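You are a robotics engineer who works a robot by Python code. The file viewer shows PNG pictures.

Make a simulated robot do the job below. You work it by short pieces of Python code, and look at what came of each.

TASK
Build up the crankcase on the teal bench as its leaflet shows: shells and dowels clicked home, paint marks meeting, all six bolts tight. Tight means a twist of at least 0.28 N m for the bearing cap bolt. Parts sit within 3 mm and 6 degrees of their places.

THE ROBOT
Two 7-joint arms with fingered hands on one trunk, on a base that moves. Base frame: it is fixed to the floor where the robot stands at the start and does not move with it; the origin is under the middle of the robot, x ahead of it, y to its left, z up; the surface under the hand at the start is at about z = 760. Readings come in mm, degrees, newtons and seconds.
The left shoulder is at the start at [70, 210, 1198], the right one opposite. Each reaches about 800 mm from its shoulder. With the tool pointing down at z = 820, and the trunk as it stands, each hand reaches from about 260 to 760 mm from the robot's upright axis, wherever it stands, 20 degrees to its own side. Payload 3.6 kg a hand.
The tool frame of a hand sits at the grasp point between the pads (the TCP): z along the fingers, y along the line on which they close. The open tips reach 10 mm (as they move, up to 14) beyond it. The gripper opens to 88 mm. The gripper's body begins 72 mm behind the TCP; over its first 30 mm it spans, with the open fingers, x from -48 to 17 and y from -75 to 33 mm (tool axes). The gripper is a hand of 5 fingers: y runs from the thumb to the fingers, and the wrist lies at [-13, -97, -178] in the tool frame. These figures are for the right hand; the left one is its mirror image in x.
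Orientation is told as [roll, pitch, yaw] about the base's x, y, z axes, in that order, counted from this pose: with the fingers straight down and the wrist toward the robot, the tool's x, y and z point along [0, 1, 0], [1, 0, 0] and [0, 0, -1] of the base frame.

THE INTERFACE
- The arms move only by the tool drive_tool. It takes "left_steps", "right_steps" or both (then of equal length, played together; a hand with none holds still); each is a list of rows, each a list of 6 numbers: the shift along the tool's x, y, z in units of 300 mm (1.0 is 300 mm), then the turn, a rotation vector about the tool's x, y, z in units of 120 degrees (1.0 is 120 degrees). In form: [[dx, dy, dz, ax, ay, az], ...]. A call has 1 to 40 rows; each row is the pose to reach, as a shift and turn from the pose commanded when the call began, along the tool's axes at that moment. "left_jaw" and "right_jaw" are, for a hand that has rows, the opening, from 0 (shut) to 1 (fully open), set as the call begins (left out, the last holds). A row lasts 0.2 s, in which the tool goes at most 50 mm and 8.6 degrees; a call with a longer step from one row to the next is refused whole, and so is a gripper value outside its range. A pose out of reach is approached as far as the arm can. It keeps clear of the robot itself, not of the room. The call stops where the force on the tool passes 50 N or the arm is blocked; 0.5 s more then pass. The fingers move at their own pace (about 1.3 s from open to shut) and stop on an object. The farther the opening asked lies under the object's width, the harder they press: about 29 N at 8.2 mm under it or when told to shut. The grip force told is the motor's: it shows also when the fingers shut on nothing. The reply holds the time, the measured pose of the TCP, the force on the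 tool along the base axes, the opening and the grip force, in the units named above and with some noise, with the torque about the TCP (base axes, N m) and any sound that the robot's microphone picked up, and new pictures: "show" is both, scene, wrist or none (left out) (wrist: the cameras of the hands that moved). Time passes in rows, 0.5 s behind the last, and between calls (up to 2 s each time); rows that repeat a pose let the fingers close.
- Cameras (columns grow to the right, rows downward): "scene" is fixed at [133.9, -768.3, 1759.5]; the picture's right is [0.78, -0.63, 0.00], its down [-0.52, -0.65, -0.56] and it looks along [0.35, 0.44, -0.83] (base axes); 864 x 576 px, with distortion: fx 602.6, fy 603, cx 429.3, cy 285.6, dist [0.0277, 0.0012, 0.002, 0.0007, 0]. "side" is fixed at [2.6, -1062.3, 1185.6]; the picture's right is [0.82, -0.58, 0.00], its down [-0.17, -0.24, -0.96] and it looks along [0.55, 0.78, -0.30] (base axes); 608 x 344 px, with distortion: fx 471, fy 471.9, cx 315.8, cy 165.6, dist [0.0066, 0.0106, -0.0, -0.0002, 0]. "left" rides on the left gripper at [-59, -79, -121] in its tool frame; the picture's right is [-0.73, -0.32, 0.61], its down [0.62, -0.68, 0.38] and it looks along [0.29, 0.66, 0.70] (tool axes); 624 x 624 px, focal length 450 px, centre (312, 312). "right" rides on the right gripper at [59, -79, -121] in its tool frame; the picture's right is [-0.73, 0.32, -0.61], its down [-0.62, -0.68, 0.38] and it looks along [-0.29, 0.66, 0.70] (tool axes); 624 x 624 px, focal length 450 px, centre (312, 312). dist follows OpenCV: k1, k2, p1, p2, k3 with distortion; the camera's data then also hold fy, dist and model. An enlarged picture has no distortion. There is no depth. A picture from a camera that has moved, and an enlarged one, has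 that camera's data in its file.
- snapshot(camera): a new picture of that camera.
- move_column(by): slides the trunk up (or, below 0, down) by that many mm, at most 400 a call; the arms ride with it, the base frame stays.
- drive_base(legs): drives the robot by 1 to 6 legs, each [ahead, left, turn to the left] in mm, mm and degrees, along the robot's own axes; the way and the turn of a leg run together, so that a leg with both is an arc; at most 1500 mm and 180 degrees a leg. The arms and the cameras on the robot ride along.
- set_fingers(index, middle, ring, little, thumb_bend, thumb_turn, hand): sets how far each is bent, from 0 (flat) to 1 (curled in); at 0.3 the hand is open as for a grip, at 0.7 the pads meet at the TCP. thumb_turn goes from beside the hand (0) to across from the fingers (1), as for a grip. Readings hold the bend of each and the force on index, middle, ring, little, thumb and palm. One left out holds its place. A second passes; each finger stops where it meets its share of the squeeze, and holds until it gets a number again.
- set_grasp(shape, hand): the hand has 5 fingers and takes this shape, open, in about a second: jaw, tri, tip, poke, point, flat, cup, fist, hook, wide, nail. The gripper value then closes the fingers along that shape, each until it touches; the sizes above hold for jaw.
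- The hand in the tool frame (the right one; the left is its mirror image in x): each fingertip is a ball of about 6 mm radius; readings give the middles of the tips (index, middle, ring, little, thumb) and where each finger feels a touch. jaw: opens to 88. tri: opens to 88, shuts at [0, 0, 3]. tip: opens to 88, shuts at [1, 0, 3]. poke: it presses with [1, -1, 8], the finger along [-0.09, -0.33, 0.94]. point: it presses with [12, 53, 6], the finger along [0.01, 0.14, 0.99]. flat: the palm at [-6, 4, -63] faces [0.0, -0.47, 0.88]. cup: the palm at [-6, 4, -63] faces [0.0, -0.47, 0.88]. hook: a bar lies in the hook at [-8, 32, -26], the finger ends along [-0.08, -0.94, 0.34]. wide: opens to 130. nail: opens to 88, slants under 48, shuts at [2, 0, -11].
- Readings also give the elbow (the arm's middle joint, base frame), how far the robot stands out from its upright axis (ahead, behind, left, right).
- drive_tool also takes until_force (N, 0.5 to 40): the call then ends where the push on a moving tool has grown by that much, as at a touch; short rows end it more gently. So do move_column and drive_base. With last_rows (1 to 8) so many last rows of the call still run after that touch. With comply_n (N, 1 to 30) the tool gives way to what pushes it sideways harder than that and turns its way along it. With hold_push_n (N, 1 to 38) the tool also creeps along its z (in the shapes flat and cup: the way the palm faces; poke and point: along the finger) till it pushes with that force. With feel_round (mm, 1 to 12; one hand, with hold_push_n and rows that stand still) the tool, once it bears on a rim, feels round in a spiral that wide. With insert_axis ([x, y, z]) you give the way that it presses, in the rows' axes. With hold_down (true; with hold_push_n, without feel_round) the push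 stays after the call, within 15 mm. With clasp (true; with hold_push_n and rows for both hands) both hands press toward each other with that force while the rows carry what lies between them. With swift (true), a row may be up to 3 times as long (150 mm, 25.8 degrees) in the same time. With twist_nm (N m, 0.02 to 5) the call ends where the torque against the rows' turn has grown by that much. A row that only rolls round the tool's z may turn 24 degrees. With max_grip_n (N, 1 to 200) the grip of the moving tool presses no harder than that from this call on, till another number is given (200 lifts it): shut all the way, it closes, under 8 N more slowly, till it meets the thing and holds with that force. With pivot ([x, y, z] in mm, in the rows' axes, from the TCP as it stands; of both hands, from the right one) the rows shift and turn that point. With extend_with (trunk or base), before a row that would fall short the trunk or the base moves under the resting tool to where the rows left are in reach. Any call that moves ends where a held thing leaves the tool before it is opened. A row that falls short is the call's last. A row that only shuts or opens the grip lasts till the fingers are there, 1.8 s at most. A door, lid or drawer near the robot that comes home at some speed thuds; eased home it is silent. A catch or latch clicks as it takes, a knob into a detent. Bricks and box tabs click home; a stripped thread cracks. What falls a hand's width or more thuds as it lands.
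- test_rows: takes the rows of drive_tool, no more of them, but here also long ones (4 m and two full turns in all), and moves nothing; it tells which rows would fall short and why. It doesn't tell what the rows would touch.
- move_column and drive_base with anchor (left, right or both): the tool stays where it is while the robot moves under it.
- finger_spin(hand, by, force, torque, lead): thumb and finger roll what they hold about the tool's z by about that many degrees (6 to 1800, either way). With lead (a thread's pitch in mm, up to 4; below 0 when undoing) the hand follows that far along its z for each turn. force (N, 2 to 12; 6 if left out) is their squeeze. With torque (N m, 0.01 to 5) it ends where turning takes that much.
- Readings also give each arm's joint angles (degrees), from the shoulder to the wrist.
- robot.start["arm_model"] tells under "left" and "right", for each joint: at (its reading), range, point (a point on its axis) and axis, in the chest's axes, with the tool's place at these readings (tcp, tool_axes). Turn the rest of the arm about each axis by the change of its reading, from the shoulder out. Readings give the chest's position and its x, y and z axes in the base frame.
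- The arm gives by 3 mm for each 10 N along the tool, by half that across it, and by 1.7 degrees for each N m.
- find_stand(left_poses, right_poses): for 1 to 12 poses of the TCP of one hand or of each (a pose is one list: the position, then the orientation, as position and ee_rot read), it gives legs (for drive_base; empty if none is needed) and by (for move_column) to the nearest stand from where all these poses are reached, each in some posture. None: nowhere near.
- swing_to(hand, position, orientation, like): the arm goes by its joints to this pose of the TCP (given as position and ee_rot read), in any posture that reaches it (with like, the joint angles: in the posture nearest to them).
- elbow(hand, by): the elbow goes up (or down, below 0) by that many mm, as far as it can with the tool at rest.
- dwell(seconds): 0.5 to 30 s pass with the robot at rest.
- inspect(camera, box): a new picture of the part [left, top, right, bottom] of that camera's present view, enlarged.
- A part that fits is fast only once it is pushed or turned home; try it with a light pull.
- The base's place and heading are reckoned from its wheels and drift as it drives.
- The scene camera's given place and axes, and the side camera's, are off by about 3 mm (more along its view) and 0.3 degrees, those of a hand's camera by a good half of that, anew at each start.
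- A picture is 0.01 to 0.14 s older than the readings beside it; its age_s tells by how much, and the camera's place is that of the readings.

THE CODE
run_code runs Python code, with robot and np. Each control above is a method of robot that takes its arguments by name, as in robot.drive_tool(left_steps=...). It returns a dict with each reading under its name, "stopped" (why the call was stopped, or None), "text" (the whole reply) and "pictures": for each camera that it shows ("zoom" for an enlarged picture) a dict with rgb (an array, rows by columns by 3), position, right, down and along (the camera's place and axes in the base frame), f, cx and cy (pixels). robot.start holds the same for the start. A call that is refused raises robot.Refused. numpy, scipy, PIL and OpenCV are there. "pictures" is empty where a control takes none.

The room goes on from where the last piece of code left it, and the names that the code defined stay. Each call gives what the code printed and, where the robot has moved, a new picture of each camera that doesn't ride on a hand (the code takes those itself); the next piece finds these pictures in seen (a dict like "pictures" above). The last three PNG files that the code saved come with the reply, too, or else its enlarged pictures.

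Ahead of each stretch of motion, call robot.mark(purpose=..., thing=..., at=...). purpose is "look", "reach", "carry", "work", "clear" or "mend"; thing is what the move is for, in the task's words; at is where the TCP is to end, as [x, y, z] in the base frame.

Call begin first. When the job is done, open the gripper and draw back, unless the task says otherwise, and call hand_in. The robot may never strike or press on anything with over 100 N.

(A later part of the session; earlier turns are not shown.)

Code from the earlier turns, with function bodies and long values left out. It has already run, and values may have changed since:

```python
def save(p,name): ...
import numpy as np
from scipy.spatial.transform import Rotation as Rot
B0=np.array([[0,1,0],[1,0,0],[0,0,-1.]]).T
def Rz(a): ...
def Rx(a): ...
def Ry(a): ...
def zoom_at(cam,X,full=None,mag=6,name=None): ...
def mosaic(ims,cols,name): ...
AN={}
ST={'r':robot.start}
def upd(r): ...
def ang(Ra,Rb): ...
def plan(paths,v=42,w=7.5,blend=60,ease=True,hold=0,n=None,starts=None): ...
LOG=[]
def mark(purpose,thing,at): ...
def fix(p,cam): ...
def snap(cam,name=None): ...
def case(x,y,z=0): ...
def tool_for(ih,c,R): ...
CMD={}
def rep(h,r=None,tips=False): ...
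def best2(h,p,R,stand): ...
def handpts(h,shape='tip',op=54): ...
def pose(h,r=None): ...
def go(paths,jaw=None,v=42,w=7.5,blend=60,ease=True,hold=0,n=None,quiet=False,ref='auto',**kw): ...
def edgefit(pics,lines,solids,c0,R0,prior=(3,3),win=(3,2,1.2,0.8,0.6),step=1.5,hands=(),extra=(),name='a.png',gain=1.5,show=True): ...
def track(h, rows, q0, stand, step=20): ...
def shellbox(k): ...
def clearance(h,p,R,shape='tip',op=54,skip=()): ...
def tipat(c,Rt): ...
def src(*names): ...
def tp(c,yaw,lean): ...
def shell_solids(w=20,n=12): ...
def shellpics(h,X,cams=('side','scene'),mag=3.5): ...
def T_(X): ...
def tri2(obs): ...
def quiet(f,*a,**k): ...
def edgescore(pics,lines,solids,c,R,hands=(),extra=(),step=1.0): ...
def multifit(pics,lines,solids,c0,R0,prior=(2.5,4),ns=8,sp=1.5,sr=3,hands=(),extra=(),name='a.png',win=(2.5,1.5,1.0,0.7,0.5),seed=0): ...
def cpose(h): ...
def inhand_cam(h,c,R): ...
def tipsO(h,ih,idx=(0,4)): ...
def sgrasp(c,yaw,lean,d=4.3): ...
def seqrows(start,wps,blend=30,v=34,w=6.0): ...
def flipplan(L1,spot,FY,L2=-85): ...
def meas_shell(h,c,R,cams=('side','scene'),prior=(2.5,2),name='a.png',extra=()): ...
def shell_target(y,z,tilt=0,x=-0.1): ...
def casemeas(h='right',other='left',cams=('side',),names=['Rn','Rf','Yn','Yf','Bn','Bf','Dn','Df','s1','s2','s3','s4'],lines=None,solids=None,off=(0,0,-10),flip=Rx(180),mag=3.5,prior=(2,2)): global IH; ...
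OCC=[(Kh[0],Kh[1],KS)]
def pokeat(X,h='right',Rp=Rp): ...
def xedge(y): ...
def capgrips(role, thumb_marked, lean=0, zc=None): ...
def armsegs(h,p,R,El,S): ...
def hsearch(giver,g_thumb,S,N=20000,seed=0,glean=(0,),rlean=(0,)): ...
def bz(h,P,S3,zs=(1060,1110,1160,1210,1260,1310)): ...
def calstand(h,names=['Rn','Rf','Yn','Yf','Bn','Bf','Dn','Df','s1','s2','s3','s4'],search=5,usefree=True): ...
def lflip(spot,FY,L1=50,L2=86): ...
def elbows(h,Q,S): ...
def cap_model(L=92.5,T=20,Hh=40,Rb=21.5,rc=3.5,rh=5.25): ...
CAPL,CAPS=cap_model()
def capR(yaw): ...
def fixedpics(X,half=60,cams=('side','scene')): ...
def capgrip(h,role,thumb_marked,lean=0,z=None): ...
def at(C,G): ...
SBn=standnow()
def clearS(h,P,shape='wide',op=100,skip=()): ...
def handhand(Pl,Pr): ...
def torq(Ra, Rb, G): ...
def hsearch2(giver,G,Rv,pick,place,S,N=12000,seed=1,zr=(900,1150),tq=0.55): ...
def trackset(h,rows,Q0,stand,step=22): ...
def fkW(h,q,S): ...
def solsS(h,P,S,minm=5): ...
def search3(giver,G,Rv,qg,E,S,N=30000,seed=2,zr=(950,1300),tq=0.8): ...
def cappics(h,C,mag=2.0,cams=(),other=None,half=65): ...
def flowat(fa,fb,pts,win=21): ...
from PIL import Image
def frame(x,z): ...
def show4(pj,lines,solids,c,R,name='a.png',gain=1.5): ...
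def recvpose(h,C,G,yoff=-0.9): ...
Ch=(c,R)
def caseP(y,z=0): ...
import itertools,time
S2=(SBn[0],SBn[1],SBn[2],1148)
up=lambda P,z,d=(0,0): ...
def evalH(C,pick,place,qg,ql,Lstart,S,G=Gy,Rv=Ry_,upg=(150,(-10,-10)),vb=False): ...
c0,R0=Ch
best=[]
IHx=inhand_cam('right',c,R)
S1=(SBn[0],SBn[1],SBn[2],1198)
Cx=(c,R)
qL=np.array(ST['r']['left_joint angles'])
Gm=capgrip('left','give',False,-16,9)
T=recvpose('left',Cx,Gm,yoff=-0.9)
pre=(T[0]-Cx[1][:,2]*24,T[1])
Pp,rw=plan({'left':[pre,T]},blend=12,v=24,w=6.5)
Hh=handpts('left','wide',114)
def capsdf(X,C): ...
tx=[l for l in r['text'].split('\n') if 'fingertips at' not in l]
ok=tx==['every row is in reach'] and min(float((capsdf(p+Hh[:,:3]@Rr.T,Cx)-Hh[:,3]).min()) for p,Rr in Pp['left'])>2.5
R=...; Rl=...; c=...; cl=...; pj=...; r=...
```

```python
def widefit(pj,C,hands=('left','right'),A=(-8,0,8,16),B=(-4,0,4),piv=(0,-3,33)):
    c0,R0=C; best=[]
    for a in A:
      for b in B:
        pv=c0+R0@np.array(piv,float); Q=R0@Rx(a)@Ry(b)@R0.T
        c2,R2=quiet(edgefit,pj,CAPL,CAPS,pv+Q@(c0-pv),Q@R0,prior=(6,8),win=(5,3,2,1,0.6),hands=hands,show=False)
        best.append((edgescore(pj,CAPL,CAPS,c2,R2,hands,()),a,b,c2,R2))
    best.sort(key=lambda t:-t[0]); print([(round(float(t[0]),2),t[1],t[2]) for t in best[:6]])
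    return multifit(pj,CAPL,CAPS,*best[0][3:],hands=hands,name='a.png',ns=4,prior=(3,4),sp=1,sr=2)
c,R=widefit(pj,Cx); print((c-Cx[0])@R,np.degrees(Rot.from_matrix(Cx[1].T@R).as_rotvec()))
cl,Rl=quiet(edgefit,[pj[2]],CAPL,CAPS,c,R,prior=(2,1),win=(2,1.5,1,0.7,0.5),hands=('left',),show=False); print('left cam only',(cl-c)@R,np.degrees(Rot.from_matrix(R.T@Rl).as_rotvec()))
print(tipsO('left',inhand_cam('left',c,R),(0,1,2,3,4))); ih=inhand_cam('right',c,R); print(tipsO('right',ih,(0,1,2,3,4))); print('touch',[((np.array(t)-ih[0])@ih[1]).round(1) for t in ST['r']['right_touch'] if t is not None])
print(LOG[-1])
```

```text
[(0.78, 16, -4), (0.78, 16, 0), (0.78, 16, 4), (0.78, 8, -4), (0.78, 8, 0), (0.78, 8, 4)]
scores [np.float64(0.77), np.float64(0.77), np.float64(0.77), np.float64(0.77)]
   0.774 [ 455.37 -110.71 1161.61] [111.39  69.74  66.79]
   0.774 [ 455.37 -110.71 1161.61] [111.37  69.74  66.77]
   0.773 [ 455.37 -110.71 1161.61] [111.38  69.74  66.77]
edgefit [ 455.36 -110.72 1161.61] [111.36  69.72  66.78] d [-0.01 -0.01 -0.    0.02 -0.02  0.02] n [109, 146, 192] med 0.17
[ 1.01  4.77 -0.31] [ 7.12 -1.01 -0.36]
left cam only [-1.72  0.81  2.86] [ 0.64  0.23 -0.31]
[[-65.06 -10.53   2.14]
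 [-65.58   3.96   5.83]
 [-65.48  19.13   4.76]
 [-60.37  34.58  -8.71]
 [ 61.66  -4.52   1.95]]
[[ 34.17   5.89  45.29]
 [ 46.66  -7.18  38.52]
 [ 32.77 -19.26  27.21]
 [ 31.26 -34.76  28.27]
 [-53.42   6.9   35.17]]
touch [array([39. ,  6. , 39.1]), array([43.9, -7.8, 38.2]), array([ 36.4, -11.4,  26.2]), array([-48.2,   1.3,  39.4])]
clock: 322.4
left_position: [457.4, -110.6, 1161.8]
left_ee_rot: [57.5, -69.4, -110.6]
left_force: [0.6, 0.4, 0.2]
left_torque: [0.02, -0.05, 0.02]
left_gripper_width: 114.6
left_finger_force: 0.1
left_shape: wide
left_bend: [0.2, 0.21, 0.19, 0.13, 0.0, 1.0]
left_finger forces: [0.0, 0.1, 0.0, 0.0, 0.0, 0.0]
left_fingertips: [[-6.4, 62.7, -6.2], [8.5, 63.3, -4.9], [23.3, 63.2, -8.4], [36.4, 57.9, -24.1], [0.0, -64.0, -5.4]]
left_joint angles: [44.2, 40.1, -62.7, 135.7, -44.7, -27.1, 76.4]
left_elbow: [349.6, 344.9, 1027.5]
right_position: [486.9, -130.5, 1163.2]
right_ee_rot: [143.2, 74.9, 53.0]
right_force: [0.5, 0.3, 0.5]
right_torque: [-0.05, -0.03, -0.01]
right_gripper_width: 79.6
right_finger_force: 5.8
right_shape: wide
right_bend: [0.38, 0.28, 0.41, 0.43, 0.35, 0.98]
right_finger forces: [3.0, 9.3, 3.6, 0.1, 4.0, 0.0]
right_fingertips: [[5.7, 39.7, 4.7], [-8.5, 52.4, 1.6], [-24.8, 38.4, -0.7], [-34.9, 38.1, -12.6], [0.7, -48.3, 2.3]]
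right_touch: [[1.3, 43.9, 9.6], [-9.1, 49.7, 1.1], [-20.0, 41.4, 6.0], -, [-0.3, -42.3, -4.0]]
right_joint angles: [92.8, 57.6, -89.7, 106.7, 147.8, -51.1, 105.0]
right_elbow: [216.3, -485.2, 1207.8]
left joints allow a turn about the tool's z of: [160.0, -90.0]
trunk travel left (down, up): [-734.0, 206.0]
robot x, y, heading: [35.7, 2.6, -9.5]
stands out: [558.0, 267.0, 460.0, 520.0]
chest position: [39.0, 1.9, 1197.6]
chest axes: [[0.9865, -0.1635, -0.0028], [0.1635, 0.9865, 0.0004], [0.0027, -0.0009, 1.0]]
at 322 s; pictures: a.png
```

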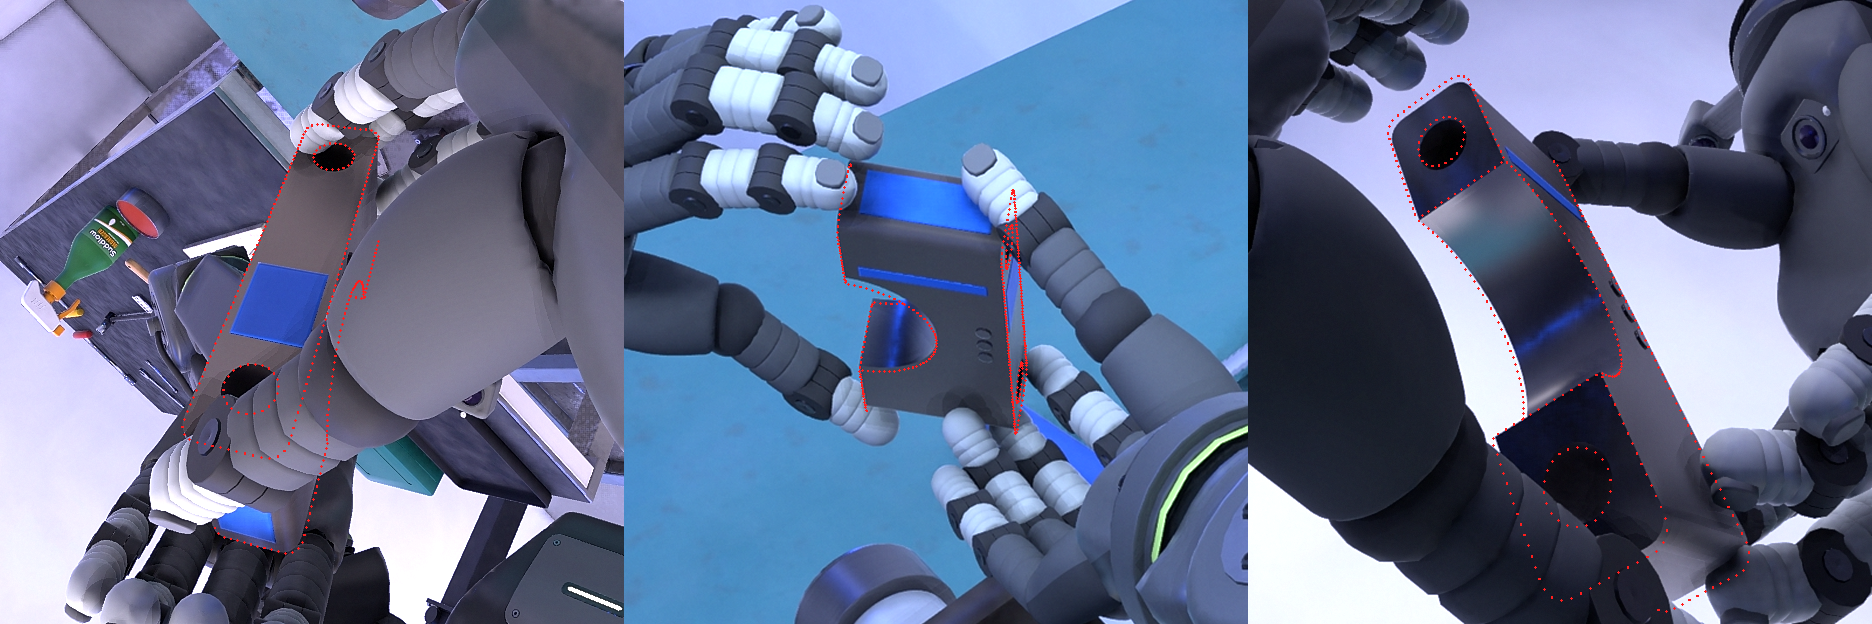

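```python
Cx=(c+R@np.array([-1.9,0.8,2.0]),R)
d=R@np.array([-0.6,4.6,1.5]); p0,R0=pose('left')
r=go({'left':[(p0+d,R0)]},jaw={'left':78/130},n=1,hold=4,ref='meas',max_grip_n=18)
rep('right',tips=True); print(r['left_fingertips'],r['left_touch'],r['right_touch'])
pj=cappics('right',Cx,mag=1.6,cams=('scene',),other='left',half=80)
c,R=widefit([pj[0],pj[2]],Cx,A=(-5,0,5,10),B=(-3,3)); print((c-Cx[0])@R,np.degrees(Rot.from_matrix(Cx[1].T@R).as_rotvec()))
def gripinfo(h,c,R):
    ih=inhand_cam(h,c,R); print(h,'tips',tipsO(h,ih,(0,1,2,4)).round(1).tolist(),'\n    touch',[None if t is None else ((np.array(t)-ih[0])@ih[1]).round(1).tolist() for t in ST['r'][h+'_touch']],ST['r'][h+'_finger forces'],'\n    ih',ih[0],Rot.from_matrix(ih[1]).as_euler('xyz',degrees=True)); return ih
gripinfo('left',c,R); gripinfo('right',c,R); show4(pj,CAPL,CAPS,c,R)
```

```text
t=324.0 left p=[ 459.99 -118.01 1163.54] rpy=[  56.67  -69.45 -109.95] F=[-2.8  1.2 -0.4] T=[0.02 0.02 0.05] w=88.3 g=18.1 ff=[12.5, 5.3, 0.0, 0.1, 19.5, 0.0] q=[44.4, 40.6, -62.3, 135.7, -44.0, -27.2, 76.4] cz=1197.6
   err [-0.83  0.13  0.37] 0.43 meas-cmd [-0.82  0.62  0.49] 0.48 rows 5
t=324.0 right p=[ 485.83 -140.16 1162.62] rpy=[143.28  74.96  52.52] F=[ 2.7 -1.9  0. ] T=[-0.04 -0.02 -0.02] w=79.7 g=6.7 ff=[1.9, 8.4, 1.5, 0.0, 6.6, 0.1] q=[92.8, 57.6, -89.6, 106.5, 147.8, -51.2, 104.9] cz=1197.6
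  tips [[6.5, 41.5, 4.0], [-9.2, 51.4, 3.2], [-22.8, 39.9, 0.3], [-34.9, 38.1, -12.6], [0.2, -49.2, 2.1]] bend [0.38, 0.29, 0.4, 0.43, 0.34, 0.97]
[[-4.3, 52.0, 0.7], [8.6, 49.4, 2.4], [22.4, 44.3, -0.1], [35.8, 45.1, -14.2], [-0.1, -51.4, 1.2]] [[-6.6, 45.9, -4.3], [9.0, 47.3, 3.3], None, None, [-1.3, -46.2, -4.5]] [[2.5, 45.2, 8.7], [-8.3, 49.1, 2.4], [-20.8, 41.3, 6.7], None, [0.1, -42.7, -5.5]]
[(0.82, 5, -3), (0.82, 0, -3), (0.82, -5, -3), (0.82, 5, 3), (0.82, 0, 3), (0.82, 10, 3)]
scores [np.float64(0.82), np.float64(0.82), np.float64(0.82), np.float64(0.82)]
   0.822 [ 457.53 -113.04 1165.93] [113.48  70.11  68.48]
   0.822 [ 457.52 -113.04 1165.93] [113.49  70.11  68.49]
   0.822 [ 457.54 -113.05 1165.93] [113.5   70.11  68.49]
edgefit [ 457.53 -113.05 1165.93] [113.48  70.11  68.48] d [ 0. -0.  0.  0. -0. -0.] n [98, 214] med 0.07
[-2.61  0.51  0.58] [ 0.53  0.39 -0.58]
left tips [[-52.1, -6.1, 6.6], [-49.5, 6.4, 10.1], [-44.5, 20.4, 9.5], [51.3, -1.5, 6.2]] 
    touch [[-46.0, -7.7, 1.2], [-47.4, 6.7, 11.0], None, None, [46.0, -1.9, 0.5]] [12.5, 5.3, 0.0, 0.1, 19.5, 0.0] 
    ih [ 0.64 -0.18 -5.91] [ -8.29  -0.83 -90.22]
right tips [[39.6, 5.6, 46.0], [49.9, -6.6, 36.5], [38.5, -17.6, 27.7], [-50.5, 5.1, 33.5]] 
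    touch [[44.0, 5.9, 40.2], [47.5, -6.4, 37.4], [40.6, -11.8, 24.8], None, [-44.9, -0.7, 39.4]] [1.9, 8.4, 1.5, 0.0, 6.6, 0.1] 
    ih [-28.68  -2.25  27.72] [134.84  -6.54  91.82]
at 324 s; pictures: scene, side, a.png
```

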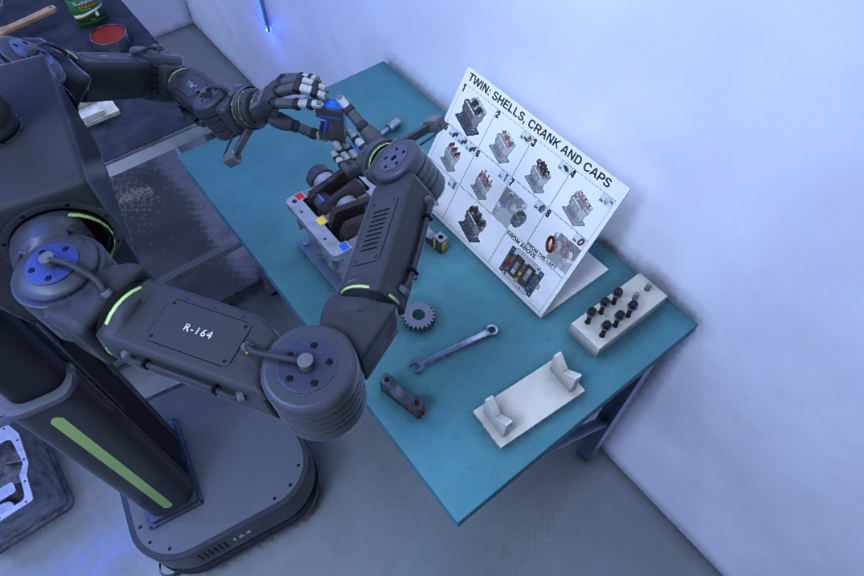

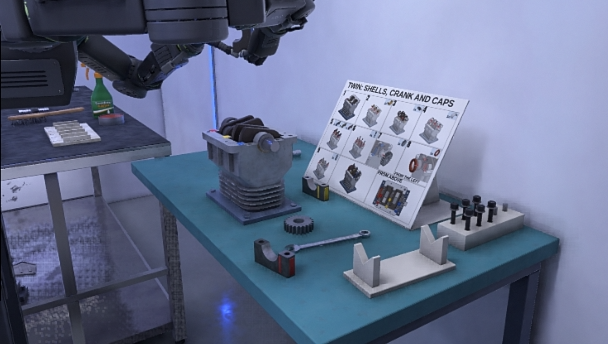

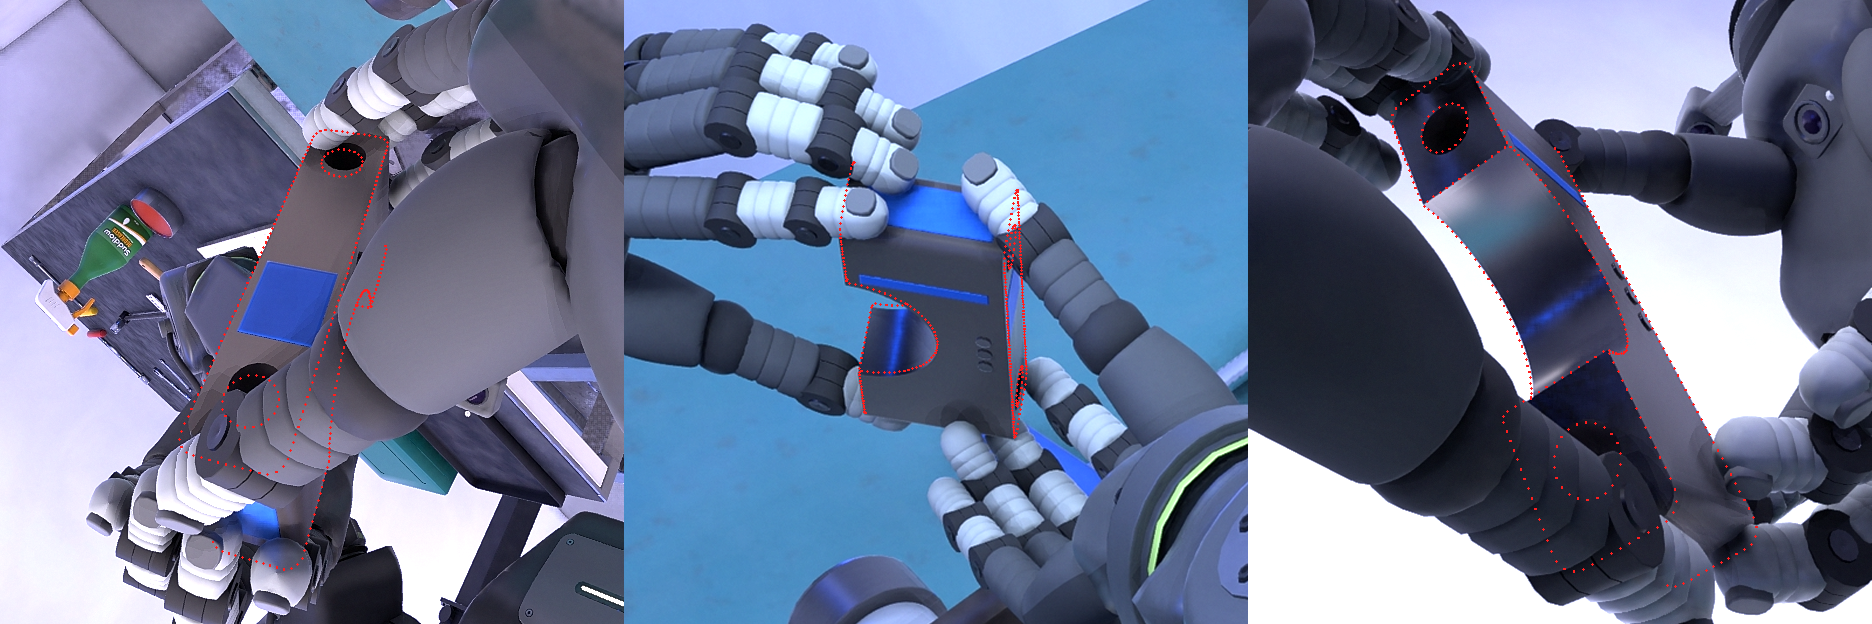

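```python
Cx=(c,R); IHl=inhand_cam('left',c,R)
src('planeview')
zs=zoom_at('side',case(0,0,10),None,5); zc_=zoom_at('scene',case(0,0,10),None,5)
mosaic([Image.fromarray(np.clip(z['rgb']*1.8,0,255).astype(np.uint8)).resize((912,int(912*z['rgb'].shape[0]/z['rgb'].shape[1]))) for z in(zs,)],1,'a.png')
Image.fromarray(np.clip(zc_['rgb']*1.8,0,255).astype(np.uint8)).save('b.png')
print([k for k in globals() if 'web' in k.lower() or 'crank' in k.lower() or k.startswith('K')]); print([ (e[0].round(),len(e[2])) for e in OCC])
```

```text
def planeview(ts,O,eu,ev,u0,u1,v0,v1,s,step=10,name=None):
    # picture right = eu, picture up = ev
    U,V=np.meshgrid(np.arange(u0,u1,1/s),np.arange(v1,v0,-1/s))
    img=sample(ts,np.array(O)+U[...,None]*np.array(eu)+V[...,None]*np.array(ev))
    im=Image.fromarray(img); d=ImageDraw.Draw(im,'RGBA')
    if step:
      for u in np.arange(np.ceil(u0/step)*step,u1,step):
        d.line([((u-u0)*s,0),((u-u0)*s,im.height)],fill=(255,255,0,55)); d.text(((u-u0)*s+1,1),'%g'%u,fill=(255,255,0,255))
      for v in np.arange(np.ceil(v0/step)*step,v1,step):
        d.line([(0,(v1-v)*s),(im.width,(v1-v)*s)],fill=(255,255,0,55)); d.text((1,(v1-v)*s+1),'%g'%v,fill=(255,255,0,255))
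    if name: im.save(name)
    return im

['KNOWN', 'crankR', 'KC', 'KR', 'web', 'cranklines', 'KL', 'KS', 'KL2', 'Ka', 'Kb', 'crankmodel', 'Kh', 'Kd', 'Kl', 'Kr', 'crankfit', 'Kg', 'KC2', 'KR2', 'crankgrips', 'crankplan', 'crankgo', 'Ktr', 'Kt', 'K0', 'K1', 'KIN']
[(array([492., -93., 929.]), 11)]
at 324 s; pictures: a.png, b.png
```

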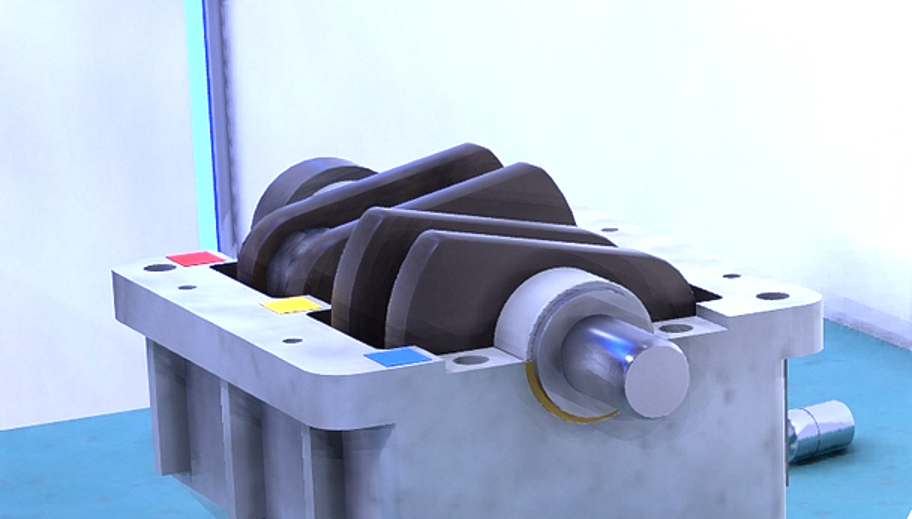

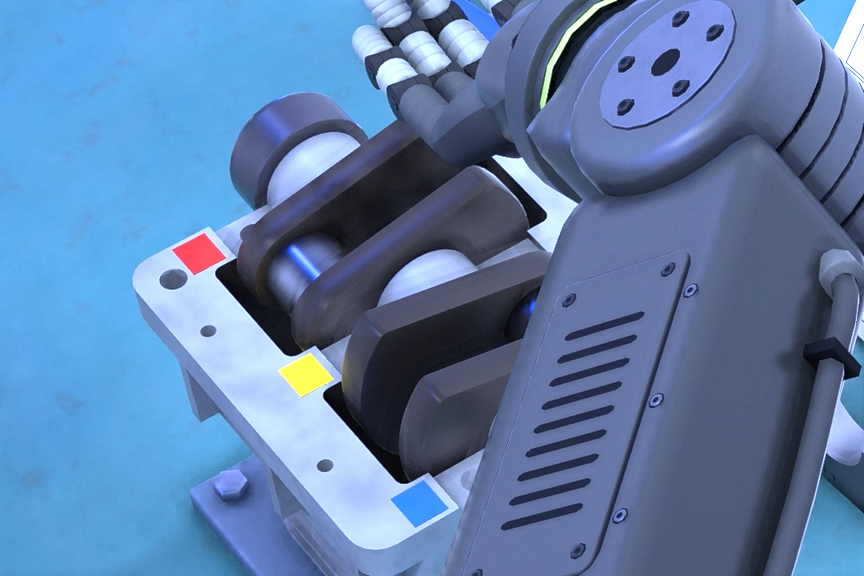

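```python
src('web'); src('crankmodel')
def thgrip(h,lean=0,z=32.5,x=0,pitch=0,flip=False):
    R=Rz((90 if h=='right' else -90)+(180 if flip else 0))@B0@Ry(lean)@Rx(pitch)
    return np.array([x,0,z])-R@np.array([0,0,5.]),R
for S in(S1,S2):
    print(S[3],[(ln,round(min(best2('right',*at(caseP(-75,zz),thgrip('right',ln)),S)[0] for zz in(0,60)))) for ln in(-20,-10,0,10,20)],
      [(yy,ln,round(min(best2('left',*at(caseP(yy,zz),thgrip('left',ln)),S)[0] for zz in(0,60)))) for yy in(0,75) for ln in(-10,0,10)])
Gt=thgrip('right',0); qR=np.array(ST['r']['right_joint angles']); qL=np.array(ST['r']['left_joint angles'])
placeB=at(caseP(-75),Gt); out=[]; rg=np.random.default_rng(0); t0=time.time()
PRback=(pose('right')[0]-pose('right')[1][:,2]*35,pose('right')[1])
while time.time()-t0<40:
    Q=Rz(rg.uniform(-75,0))@Rot.from_rotvec(np.radians(np.r_[rg.normal(size=2)*12,0])).as_matrix(); C=(Cx[0]+np.array([rg.uniform(-10,90),rg.uniform(-60,60),rg.uniform(-70,20)]),Q@Cx[1])
    if abs(C[1][2,1])>0.35: continue
    Pl=tool_for(IHl,*C); Pr=at(C,Gt); pre=(Pr[0]+C[1][:,2]*35,Pr[1])
    if best2('right',*Pr,S1)[0]<15 or best2('left',*Pl,S1)[0]<15: continue
    rl=seqrows(pose('left'),[Pl]); vl,Ql=track('left',rl,qL,S1)
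    if vl<6: continue
    rr=seqrows(PRback,[pre])+seqrows(pre,[Pr]); k=len(rr); rr+=seqrows(Pr,[up(placeB,75),up(placeB,45),placeB],blend=20); vr,Qr=track('right',rr,qR,S1)
    if vr<5: continue
    out.append((min(vr,20)-0.5*(len(rr)+0.5*len(rl)),vr,vl,len(rl),k,len(rr)-k,C,Ql[-1],Qr[k-1],Qr[-1]))
out.sort(key=lambda t:-t[0]); print(len(out))
for o in out[:8]: print(np.round(o[:6]),o[6][0].round(),o[6][1][:,0].round(2),o[6][1][:,2].round(2),o[7].round(),o[8].round(),o[9].round())
```

```text
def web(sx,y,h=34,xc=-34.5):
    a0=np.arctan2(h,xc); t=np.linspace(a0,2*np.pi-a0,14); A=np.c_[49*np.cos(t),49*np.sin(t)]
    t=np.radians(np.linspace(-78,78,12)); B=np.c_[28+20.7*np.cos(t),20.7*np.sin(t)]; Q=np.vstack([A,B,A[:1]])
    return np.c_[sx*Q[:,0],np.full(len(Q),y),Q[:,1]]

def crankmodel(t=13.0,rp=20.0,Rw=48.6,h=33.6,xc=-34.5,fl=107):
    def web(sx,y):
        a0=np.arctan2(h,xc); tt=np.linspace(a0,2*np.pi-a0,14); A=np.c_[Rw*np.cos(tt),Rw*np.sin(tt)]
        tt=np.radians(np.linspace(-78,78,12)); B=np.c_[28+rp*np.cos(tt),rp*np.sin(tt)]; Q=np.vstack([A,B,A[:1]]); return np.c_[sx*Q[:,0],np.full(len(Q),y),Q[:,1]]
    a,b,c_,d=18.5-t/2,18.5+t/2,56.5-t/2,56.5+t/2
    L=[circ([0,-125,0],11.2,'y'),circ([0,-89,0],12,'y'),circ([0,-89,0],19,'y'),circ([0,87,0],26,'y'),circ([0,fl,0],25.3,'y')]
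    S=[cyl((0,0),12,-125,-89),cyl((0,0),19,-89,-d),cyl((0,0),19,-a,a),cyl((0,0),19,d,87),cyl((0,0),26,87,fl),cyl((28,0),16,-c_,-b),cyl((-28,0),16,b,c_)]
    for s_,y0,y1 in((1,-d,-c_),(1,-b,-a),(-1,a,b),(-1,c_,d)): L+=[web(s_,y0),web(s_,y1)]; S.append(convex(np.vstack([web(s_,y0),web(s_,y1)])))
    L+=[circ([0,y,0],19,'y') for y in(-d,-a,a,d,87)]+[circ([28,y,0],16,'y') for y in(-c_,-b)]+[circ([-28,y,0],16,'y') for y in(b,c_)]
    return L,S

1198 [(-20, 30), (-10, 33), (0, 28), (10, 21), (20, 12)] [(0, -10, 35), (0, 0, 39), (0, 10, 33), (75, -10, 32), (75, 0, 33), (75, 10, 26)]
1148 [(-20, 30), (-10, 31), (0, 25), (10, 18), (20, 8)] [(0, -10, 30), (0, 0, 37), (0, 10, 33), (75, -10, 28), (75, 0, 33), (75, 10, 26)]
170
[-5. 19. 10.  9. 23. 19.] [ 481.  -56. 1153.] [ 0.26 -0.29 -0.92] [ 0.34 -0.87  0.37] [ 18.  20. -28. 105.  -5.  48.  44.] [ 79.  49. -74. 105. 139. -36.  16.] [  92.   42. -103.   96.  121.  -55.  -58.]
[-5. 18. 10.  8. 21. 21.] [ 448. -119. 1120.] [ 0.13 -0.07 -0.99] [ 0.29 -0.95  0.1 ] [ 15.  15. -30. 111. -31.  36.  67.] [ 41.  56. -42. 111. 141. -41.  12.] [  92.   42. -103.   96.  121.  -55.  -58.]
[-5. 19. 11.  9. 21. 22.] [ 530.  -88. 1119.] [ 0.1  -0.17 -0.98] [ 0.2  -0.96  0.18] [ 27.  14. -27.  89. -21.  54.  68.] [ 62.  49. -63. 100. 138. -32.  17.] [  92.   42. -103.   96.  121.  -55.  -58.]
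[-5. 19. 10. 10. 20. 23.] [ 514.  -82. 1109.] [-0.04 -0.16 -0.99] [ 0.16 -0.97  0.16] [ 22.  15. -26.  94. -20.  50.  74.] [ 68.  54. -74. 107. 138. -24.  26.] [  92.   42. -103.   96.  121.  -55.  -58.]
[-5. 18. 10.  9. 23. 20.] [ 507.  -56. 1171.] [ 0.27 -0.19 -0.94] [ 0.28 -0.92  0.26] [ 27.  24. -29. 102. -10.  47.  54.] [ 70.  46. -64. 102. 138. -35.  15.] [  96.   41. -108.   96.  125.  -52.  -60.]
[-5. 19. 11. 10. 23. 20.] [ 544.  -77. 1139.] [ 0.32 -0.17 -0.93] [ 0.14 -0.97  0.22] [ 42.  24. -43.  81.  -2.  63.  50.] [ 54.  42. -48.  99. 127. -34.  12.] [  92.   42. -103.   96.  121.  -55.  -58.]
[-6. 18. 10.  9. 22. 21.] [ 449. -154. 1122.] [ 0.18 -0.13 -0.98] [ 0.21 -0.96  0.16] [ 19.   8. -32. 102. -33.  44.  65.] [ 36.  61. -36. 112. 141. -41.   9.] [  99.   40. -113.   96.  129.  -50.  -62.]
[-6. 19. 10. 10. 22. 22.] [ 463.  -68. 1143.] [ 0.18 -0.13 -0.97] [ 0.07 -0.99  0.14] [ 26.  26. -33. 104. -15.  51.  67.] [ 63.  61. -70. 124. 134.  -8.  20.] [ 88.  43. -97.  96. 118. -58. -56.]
at 324 s; pictures: none, as the robot has not moved
```

```python
HB2=out[1][6]
p0,R0=pose('right'); mark('mend','blue bearing cap',p0-R0[:,2]*25)
r=upd(robot.drive_tool(right_steps=[[0]*6]+[[0,0,-d/300,0,0,0] for d in(5,15,25)],right_jaw=116/130)); LOG.append(r['text']); CMD.clear(); rep('left',tips=True); rep('right'); print(r['left_touch'])
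pj=cappics('left',Cx,mag=1.6,cams=('scene',),other='right',half=80)
c,R=widefit([pj[0],pj[2]],Cx,A=(-6,0,6),B=(0,),piv=(0,0,5)); IHl=gripinfo('left',c,R); show4(pj,CAPL,CAPS,c,R)
```

```text
t=326.5 left p=[ 460.09 -117.05 1164.36] rpy=[  57.21  -69.47 -110.51] F=[0.5 0.7 0.8] T=[0.01 0.01 0.05] w=79.6 g=15.6 ff=[0.1, 0.1, 0.0, 0.0, 0.1, 0.0] q=[44.5, 40.5, -62.3, 135.6, -44.1, -27.1, 76.4] cz=1197.3
  tips [[-4.8, 37.1, 4.8], [8.7, 43.0, 3.5], [22.4, 44.3, -0.1], [35.8, 45.1, -14.2], [0.9, -28.9, 4.6]] bend [0.38, 0.36, 0.35, 0.36, 0.34, 0.99]
t=326.5 right p=[ 485.28 -162.78 1157.65] rpy=[143.94  75.06  53.22] F=[-0.8 -3.6 -7.5] T=[-0.21  0.31 -0.11] w=116.1 g=0.1 ff=[16.1, 0.0, 0.1, 0.0, 0.0, 0.0] q=[91.2, 59.9, -88.7, 104.7, 148.8, -54.7, 102.1] cz=1197.3
Traceback (most recent call last):
  File "code200", line 4, in <module>
    r=upd(robot.drive_tool(right_steps=[[0]*6]+[[0,0,-d/300,0,0,0] for d in(5,15,25)],right_jaw=116/130)); LOG.append(r['text']); CMD.clear(); rep('left',tips=True); rep('right'); print(r['left_touch'])
                                                                                                                                                                                          ~^^^^^^^^^^^^^^
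KeyError: 'left_touch'
at 328 s; pictures: scene, side
```

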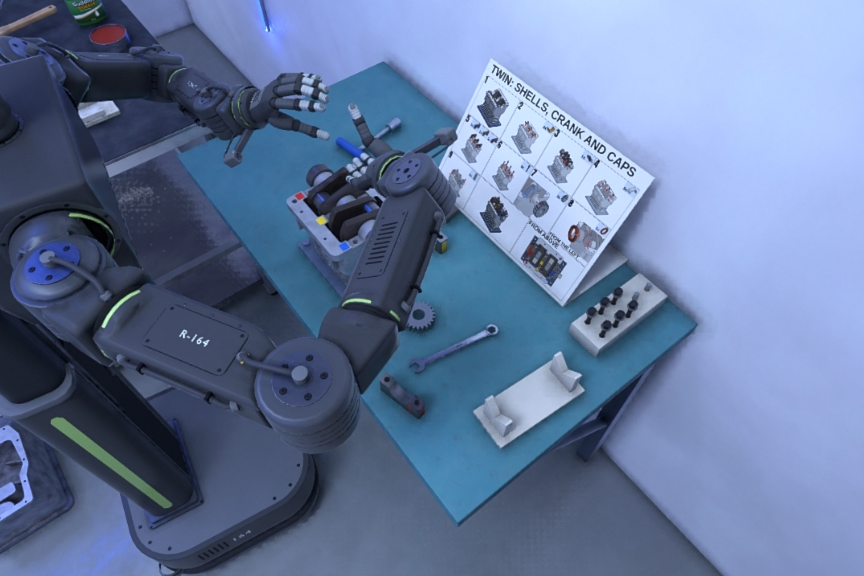

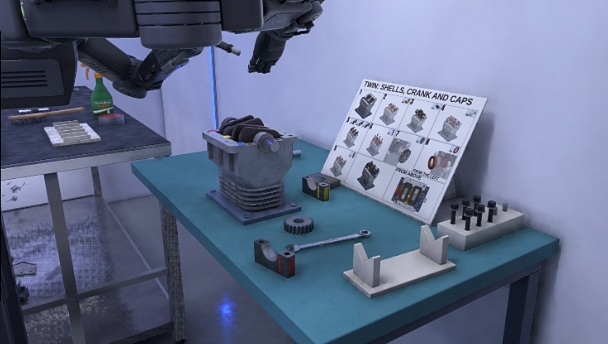

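```python
print(LOG[-1])
fs=snap('side'); fc=snap('scene')
z1=zoom_at('side',np.array([700,-130,780.]),fs,5); z2=zoom_at('side',case(0,0,10),fs,5); z3=zoom_at('scene',np.array([620,-110,850.]),fc,3)
g=lambda z,k=1.6: Image.fromarray(np.clip(z['rgb']*k,0,255).astype(np.uint8))
mosaic([g(z1),g(z2)],2,'a.png'); g(z3).save('b.png')
fl=snap('left'); fr=snap('right'); mosaic([g(fl,1.3),g(fr,1.3)],2,'c.png')
```

```text
clock: 326.5
left_position: [461.5, -107.9, 1165.0]
left_ee_rot: [57.2, -69.5, -110.1]
left_force: [0.5, 0.7, 0.8]
left_torque: [0.01, 0.01, 0.05]
left_gripper_width: 79.6
left_finger_force: 15.6
left_shape: wide
left_bend: [0.38, 0.36, 0.35, 0.36, 0.34, 0.99]
left_finger forces: [0.1, 0.1, 0.0, 0.0, 0.1, 0.0]
left_fingertips: [[-4.8, 37.1, 4.8], [8.7, 43.0, 3.5], [22.4, 44.3, -0.1], [35.8, 45.1, -14.2], [0.9, -28.9, 4.6]]
left_joint angles: [44.5, 40.5, -62.3, 135.6, -44.1, -27.1, 76.4]
left_elbow: [351.4, 346.4, 1028.2]
right_position: [487.5, -154.0, 1157.7]
right_ee_rot: [143.7, 75.1, 53.4]
right_force: [-0.8, -3.6, -7.5]
right_torque: [-0.21, 0.31, -0.11]
right_gripper_width: 116.1
right_finger_force: 0.1
right_shape: wide
right_bend: [0.2, 0.2, 0.19, 0.08, 0.0, 1.0]
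right_finger forces: [16.1, 0.0, 0.1, 0.0, 0.0, 0.0]
right_fingertips: [[5.0, 63.7, -7.9], [-9.0, 64.4, -5.3], [-22.5, 63.6, -7.6], [-36.5, 60.2, -25.5], [0.3, -64.7, -7.3]]
right_touch: [[9.9, 46.6, -38.0], -, -, -, -]
right_joint angles: [91.2, 59.9, -88.7, 104.7, 148.8, -54.7, 102.1]
right_elbow: [206.9, -489.6, 1203.2]
right joints allow a turn about the tool's z of: [40.0, -180.0]
trunk travel left (down, up): [-734.0, 206.0]
robot x, y, heading: [35.7, 2.6, -9.5]
stands out: [562.0, 267.0, 462.0, 528.0]
chest position: [37.2, 1.8, 1197.3]
chest axes: [[0.9865, -0.1635, -0.0026], [0.1635, 0.9865, 0.0002], [0.0025, -0.0006, 1.0]]
at 328 s; pictures: a.png, b.png, c.png
```

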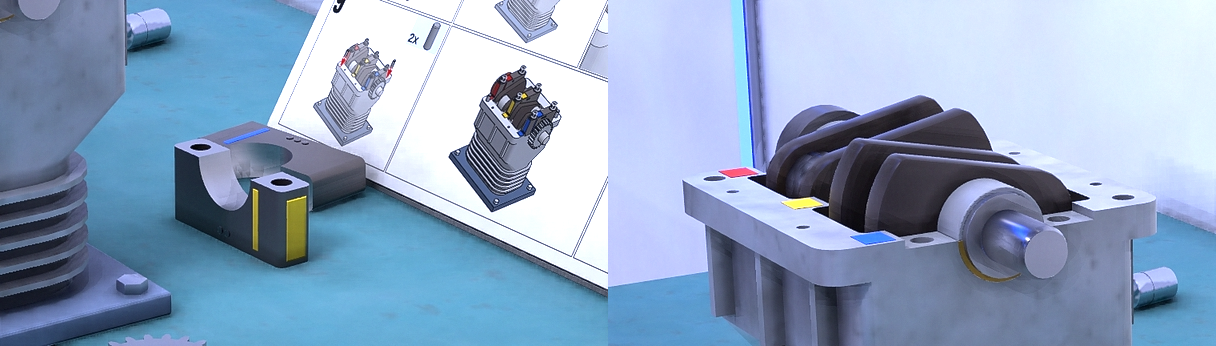

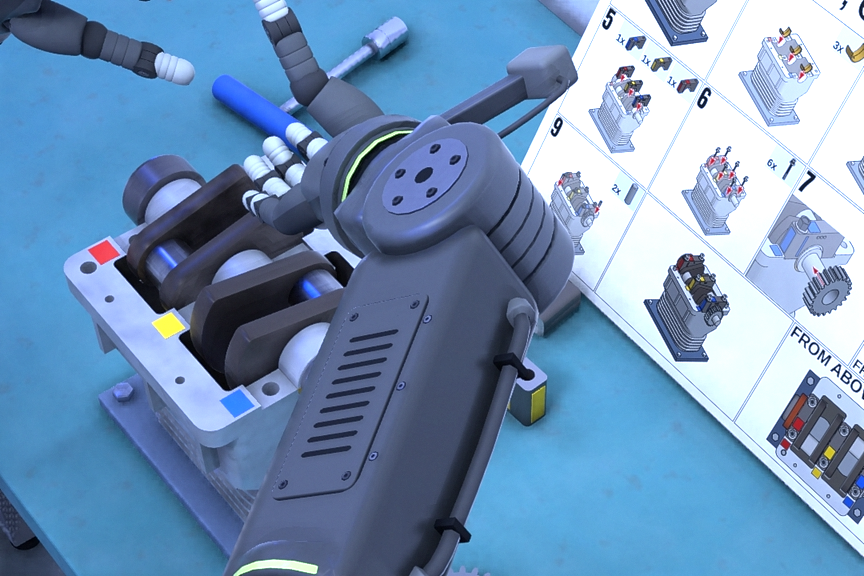

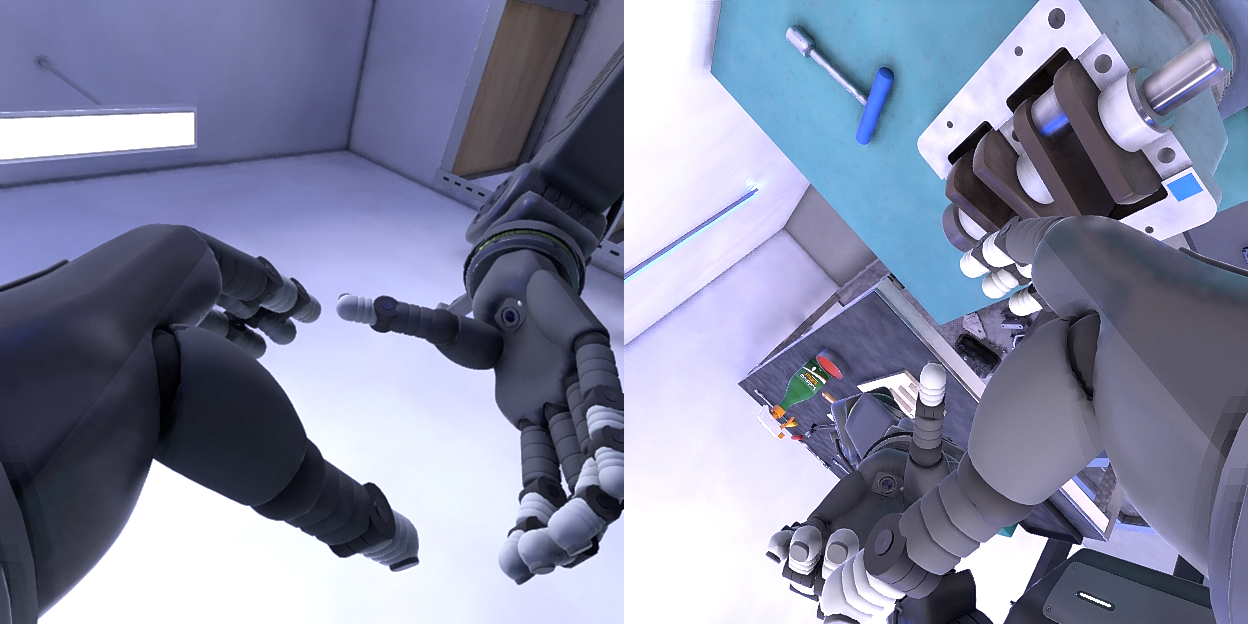

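```python
st0=fix(robot.start['pictures']['scene'],'scene'); sd0=fix(robot.start['pictures']['side'],'side')
def big(p,box,k): return Image.fromarray(p['rgb'][box[1]:box[3],box[0]:box[2]]).resize(((box[2]-box[0])*k,(box[3]-box[1])*k),Image.BICUBIC)
mosaic([big(st0,(390,40,710,380),3),big(fc,(390,40,710,380),3)],2,'a.png')
mosaic([big(sd0,(280,60,540,260),3),big(fs,(280,60,540,260),3)],2,'b.png')
zb=zoom_at('side',np.array([690,-120,775.]),fs,6); save(zb,'c.png')
```

```text
at 328 s; pictures: a.png, b.png, c.png
```

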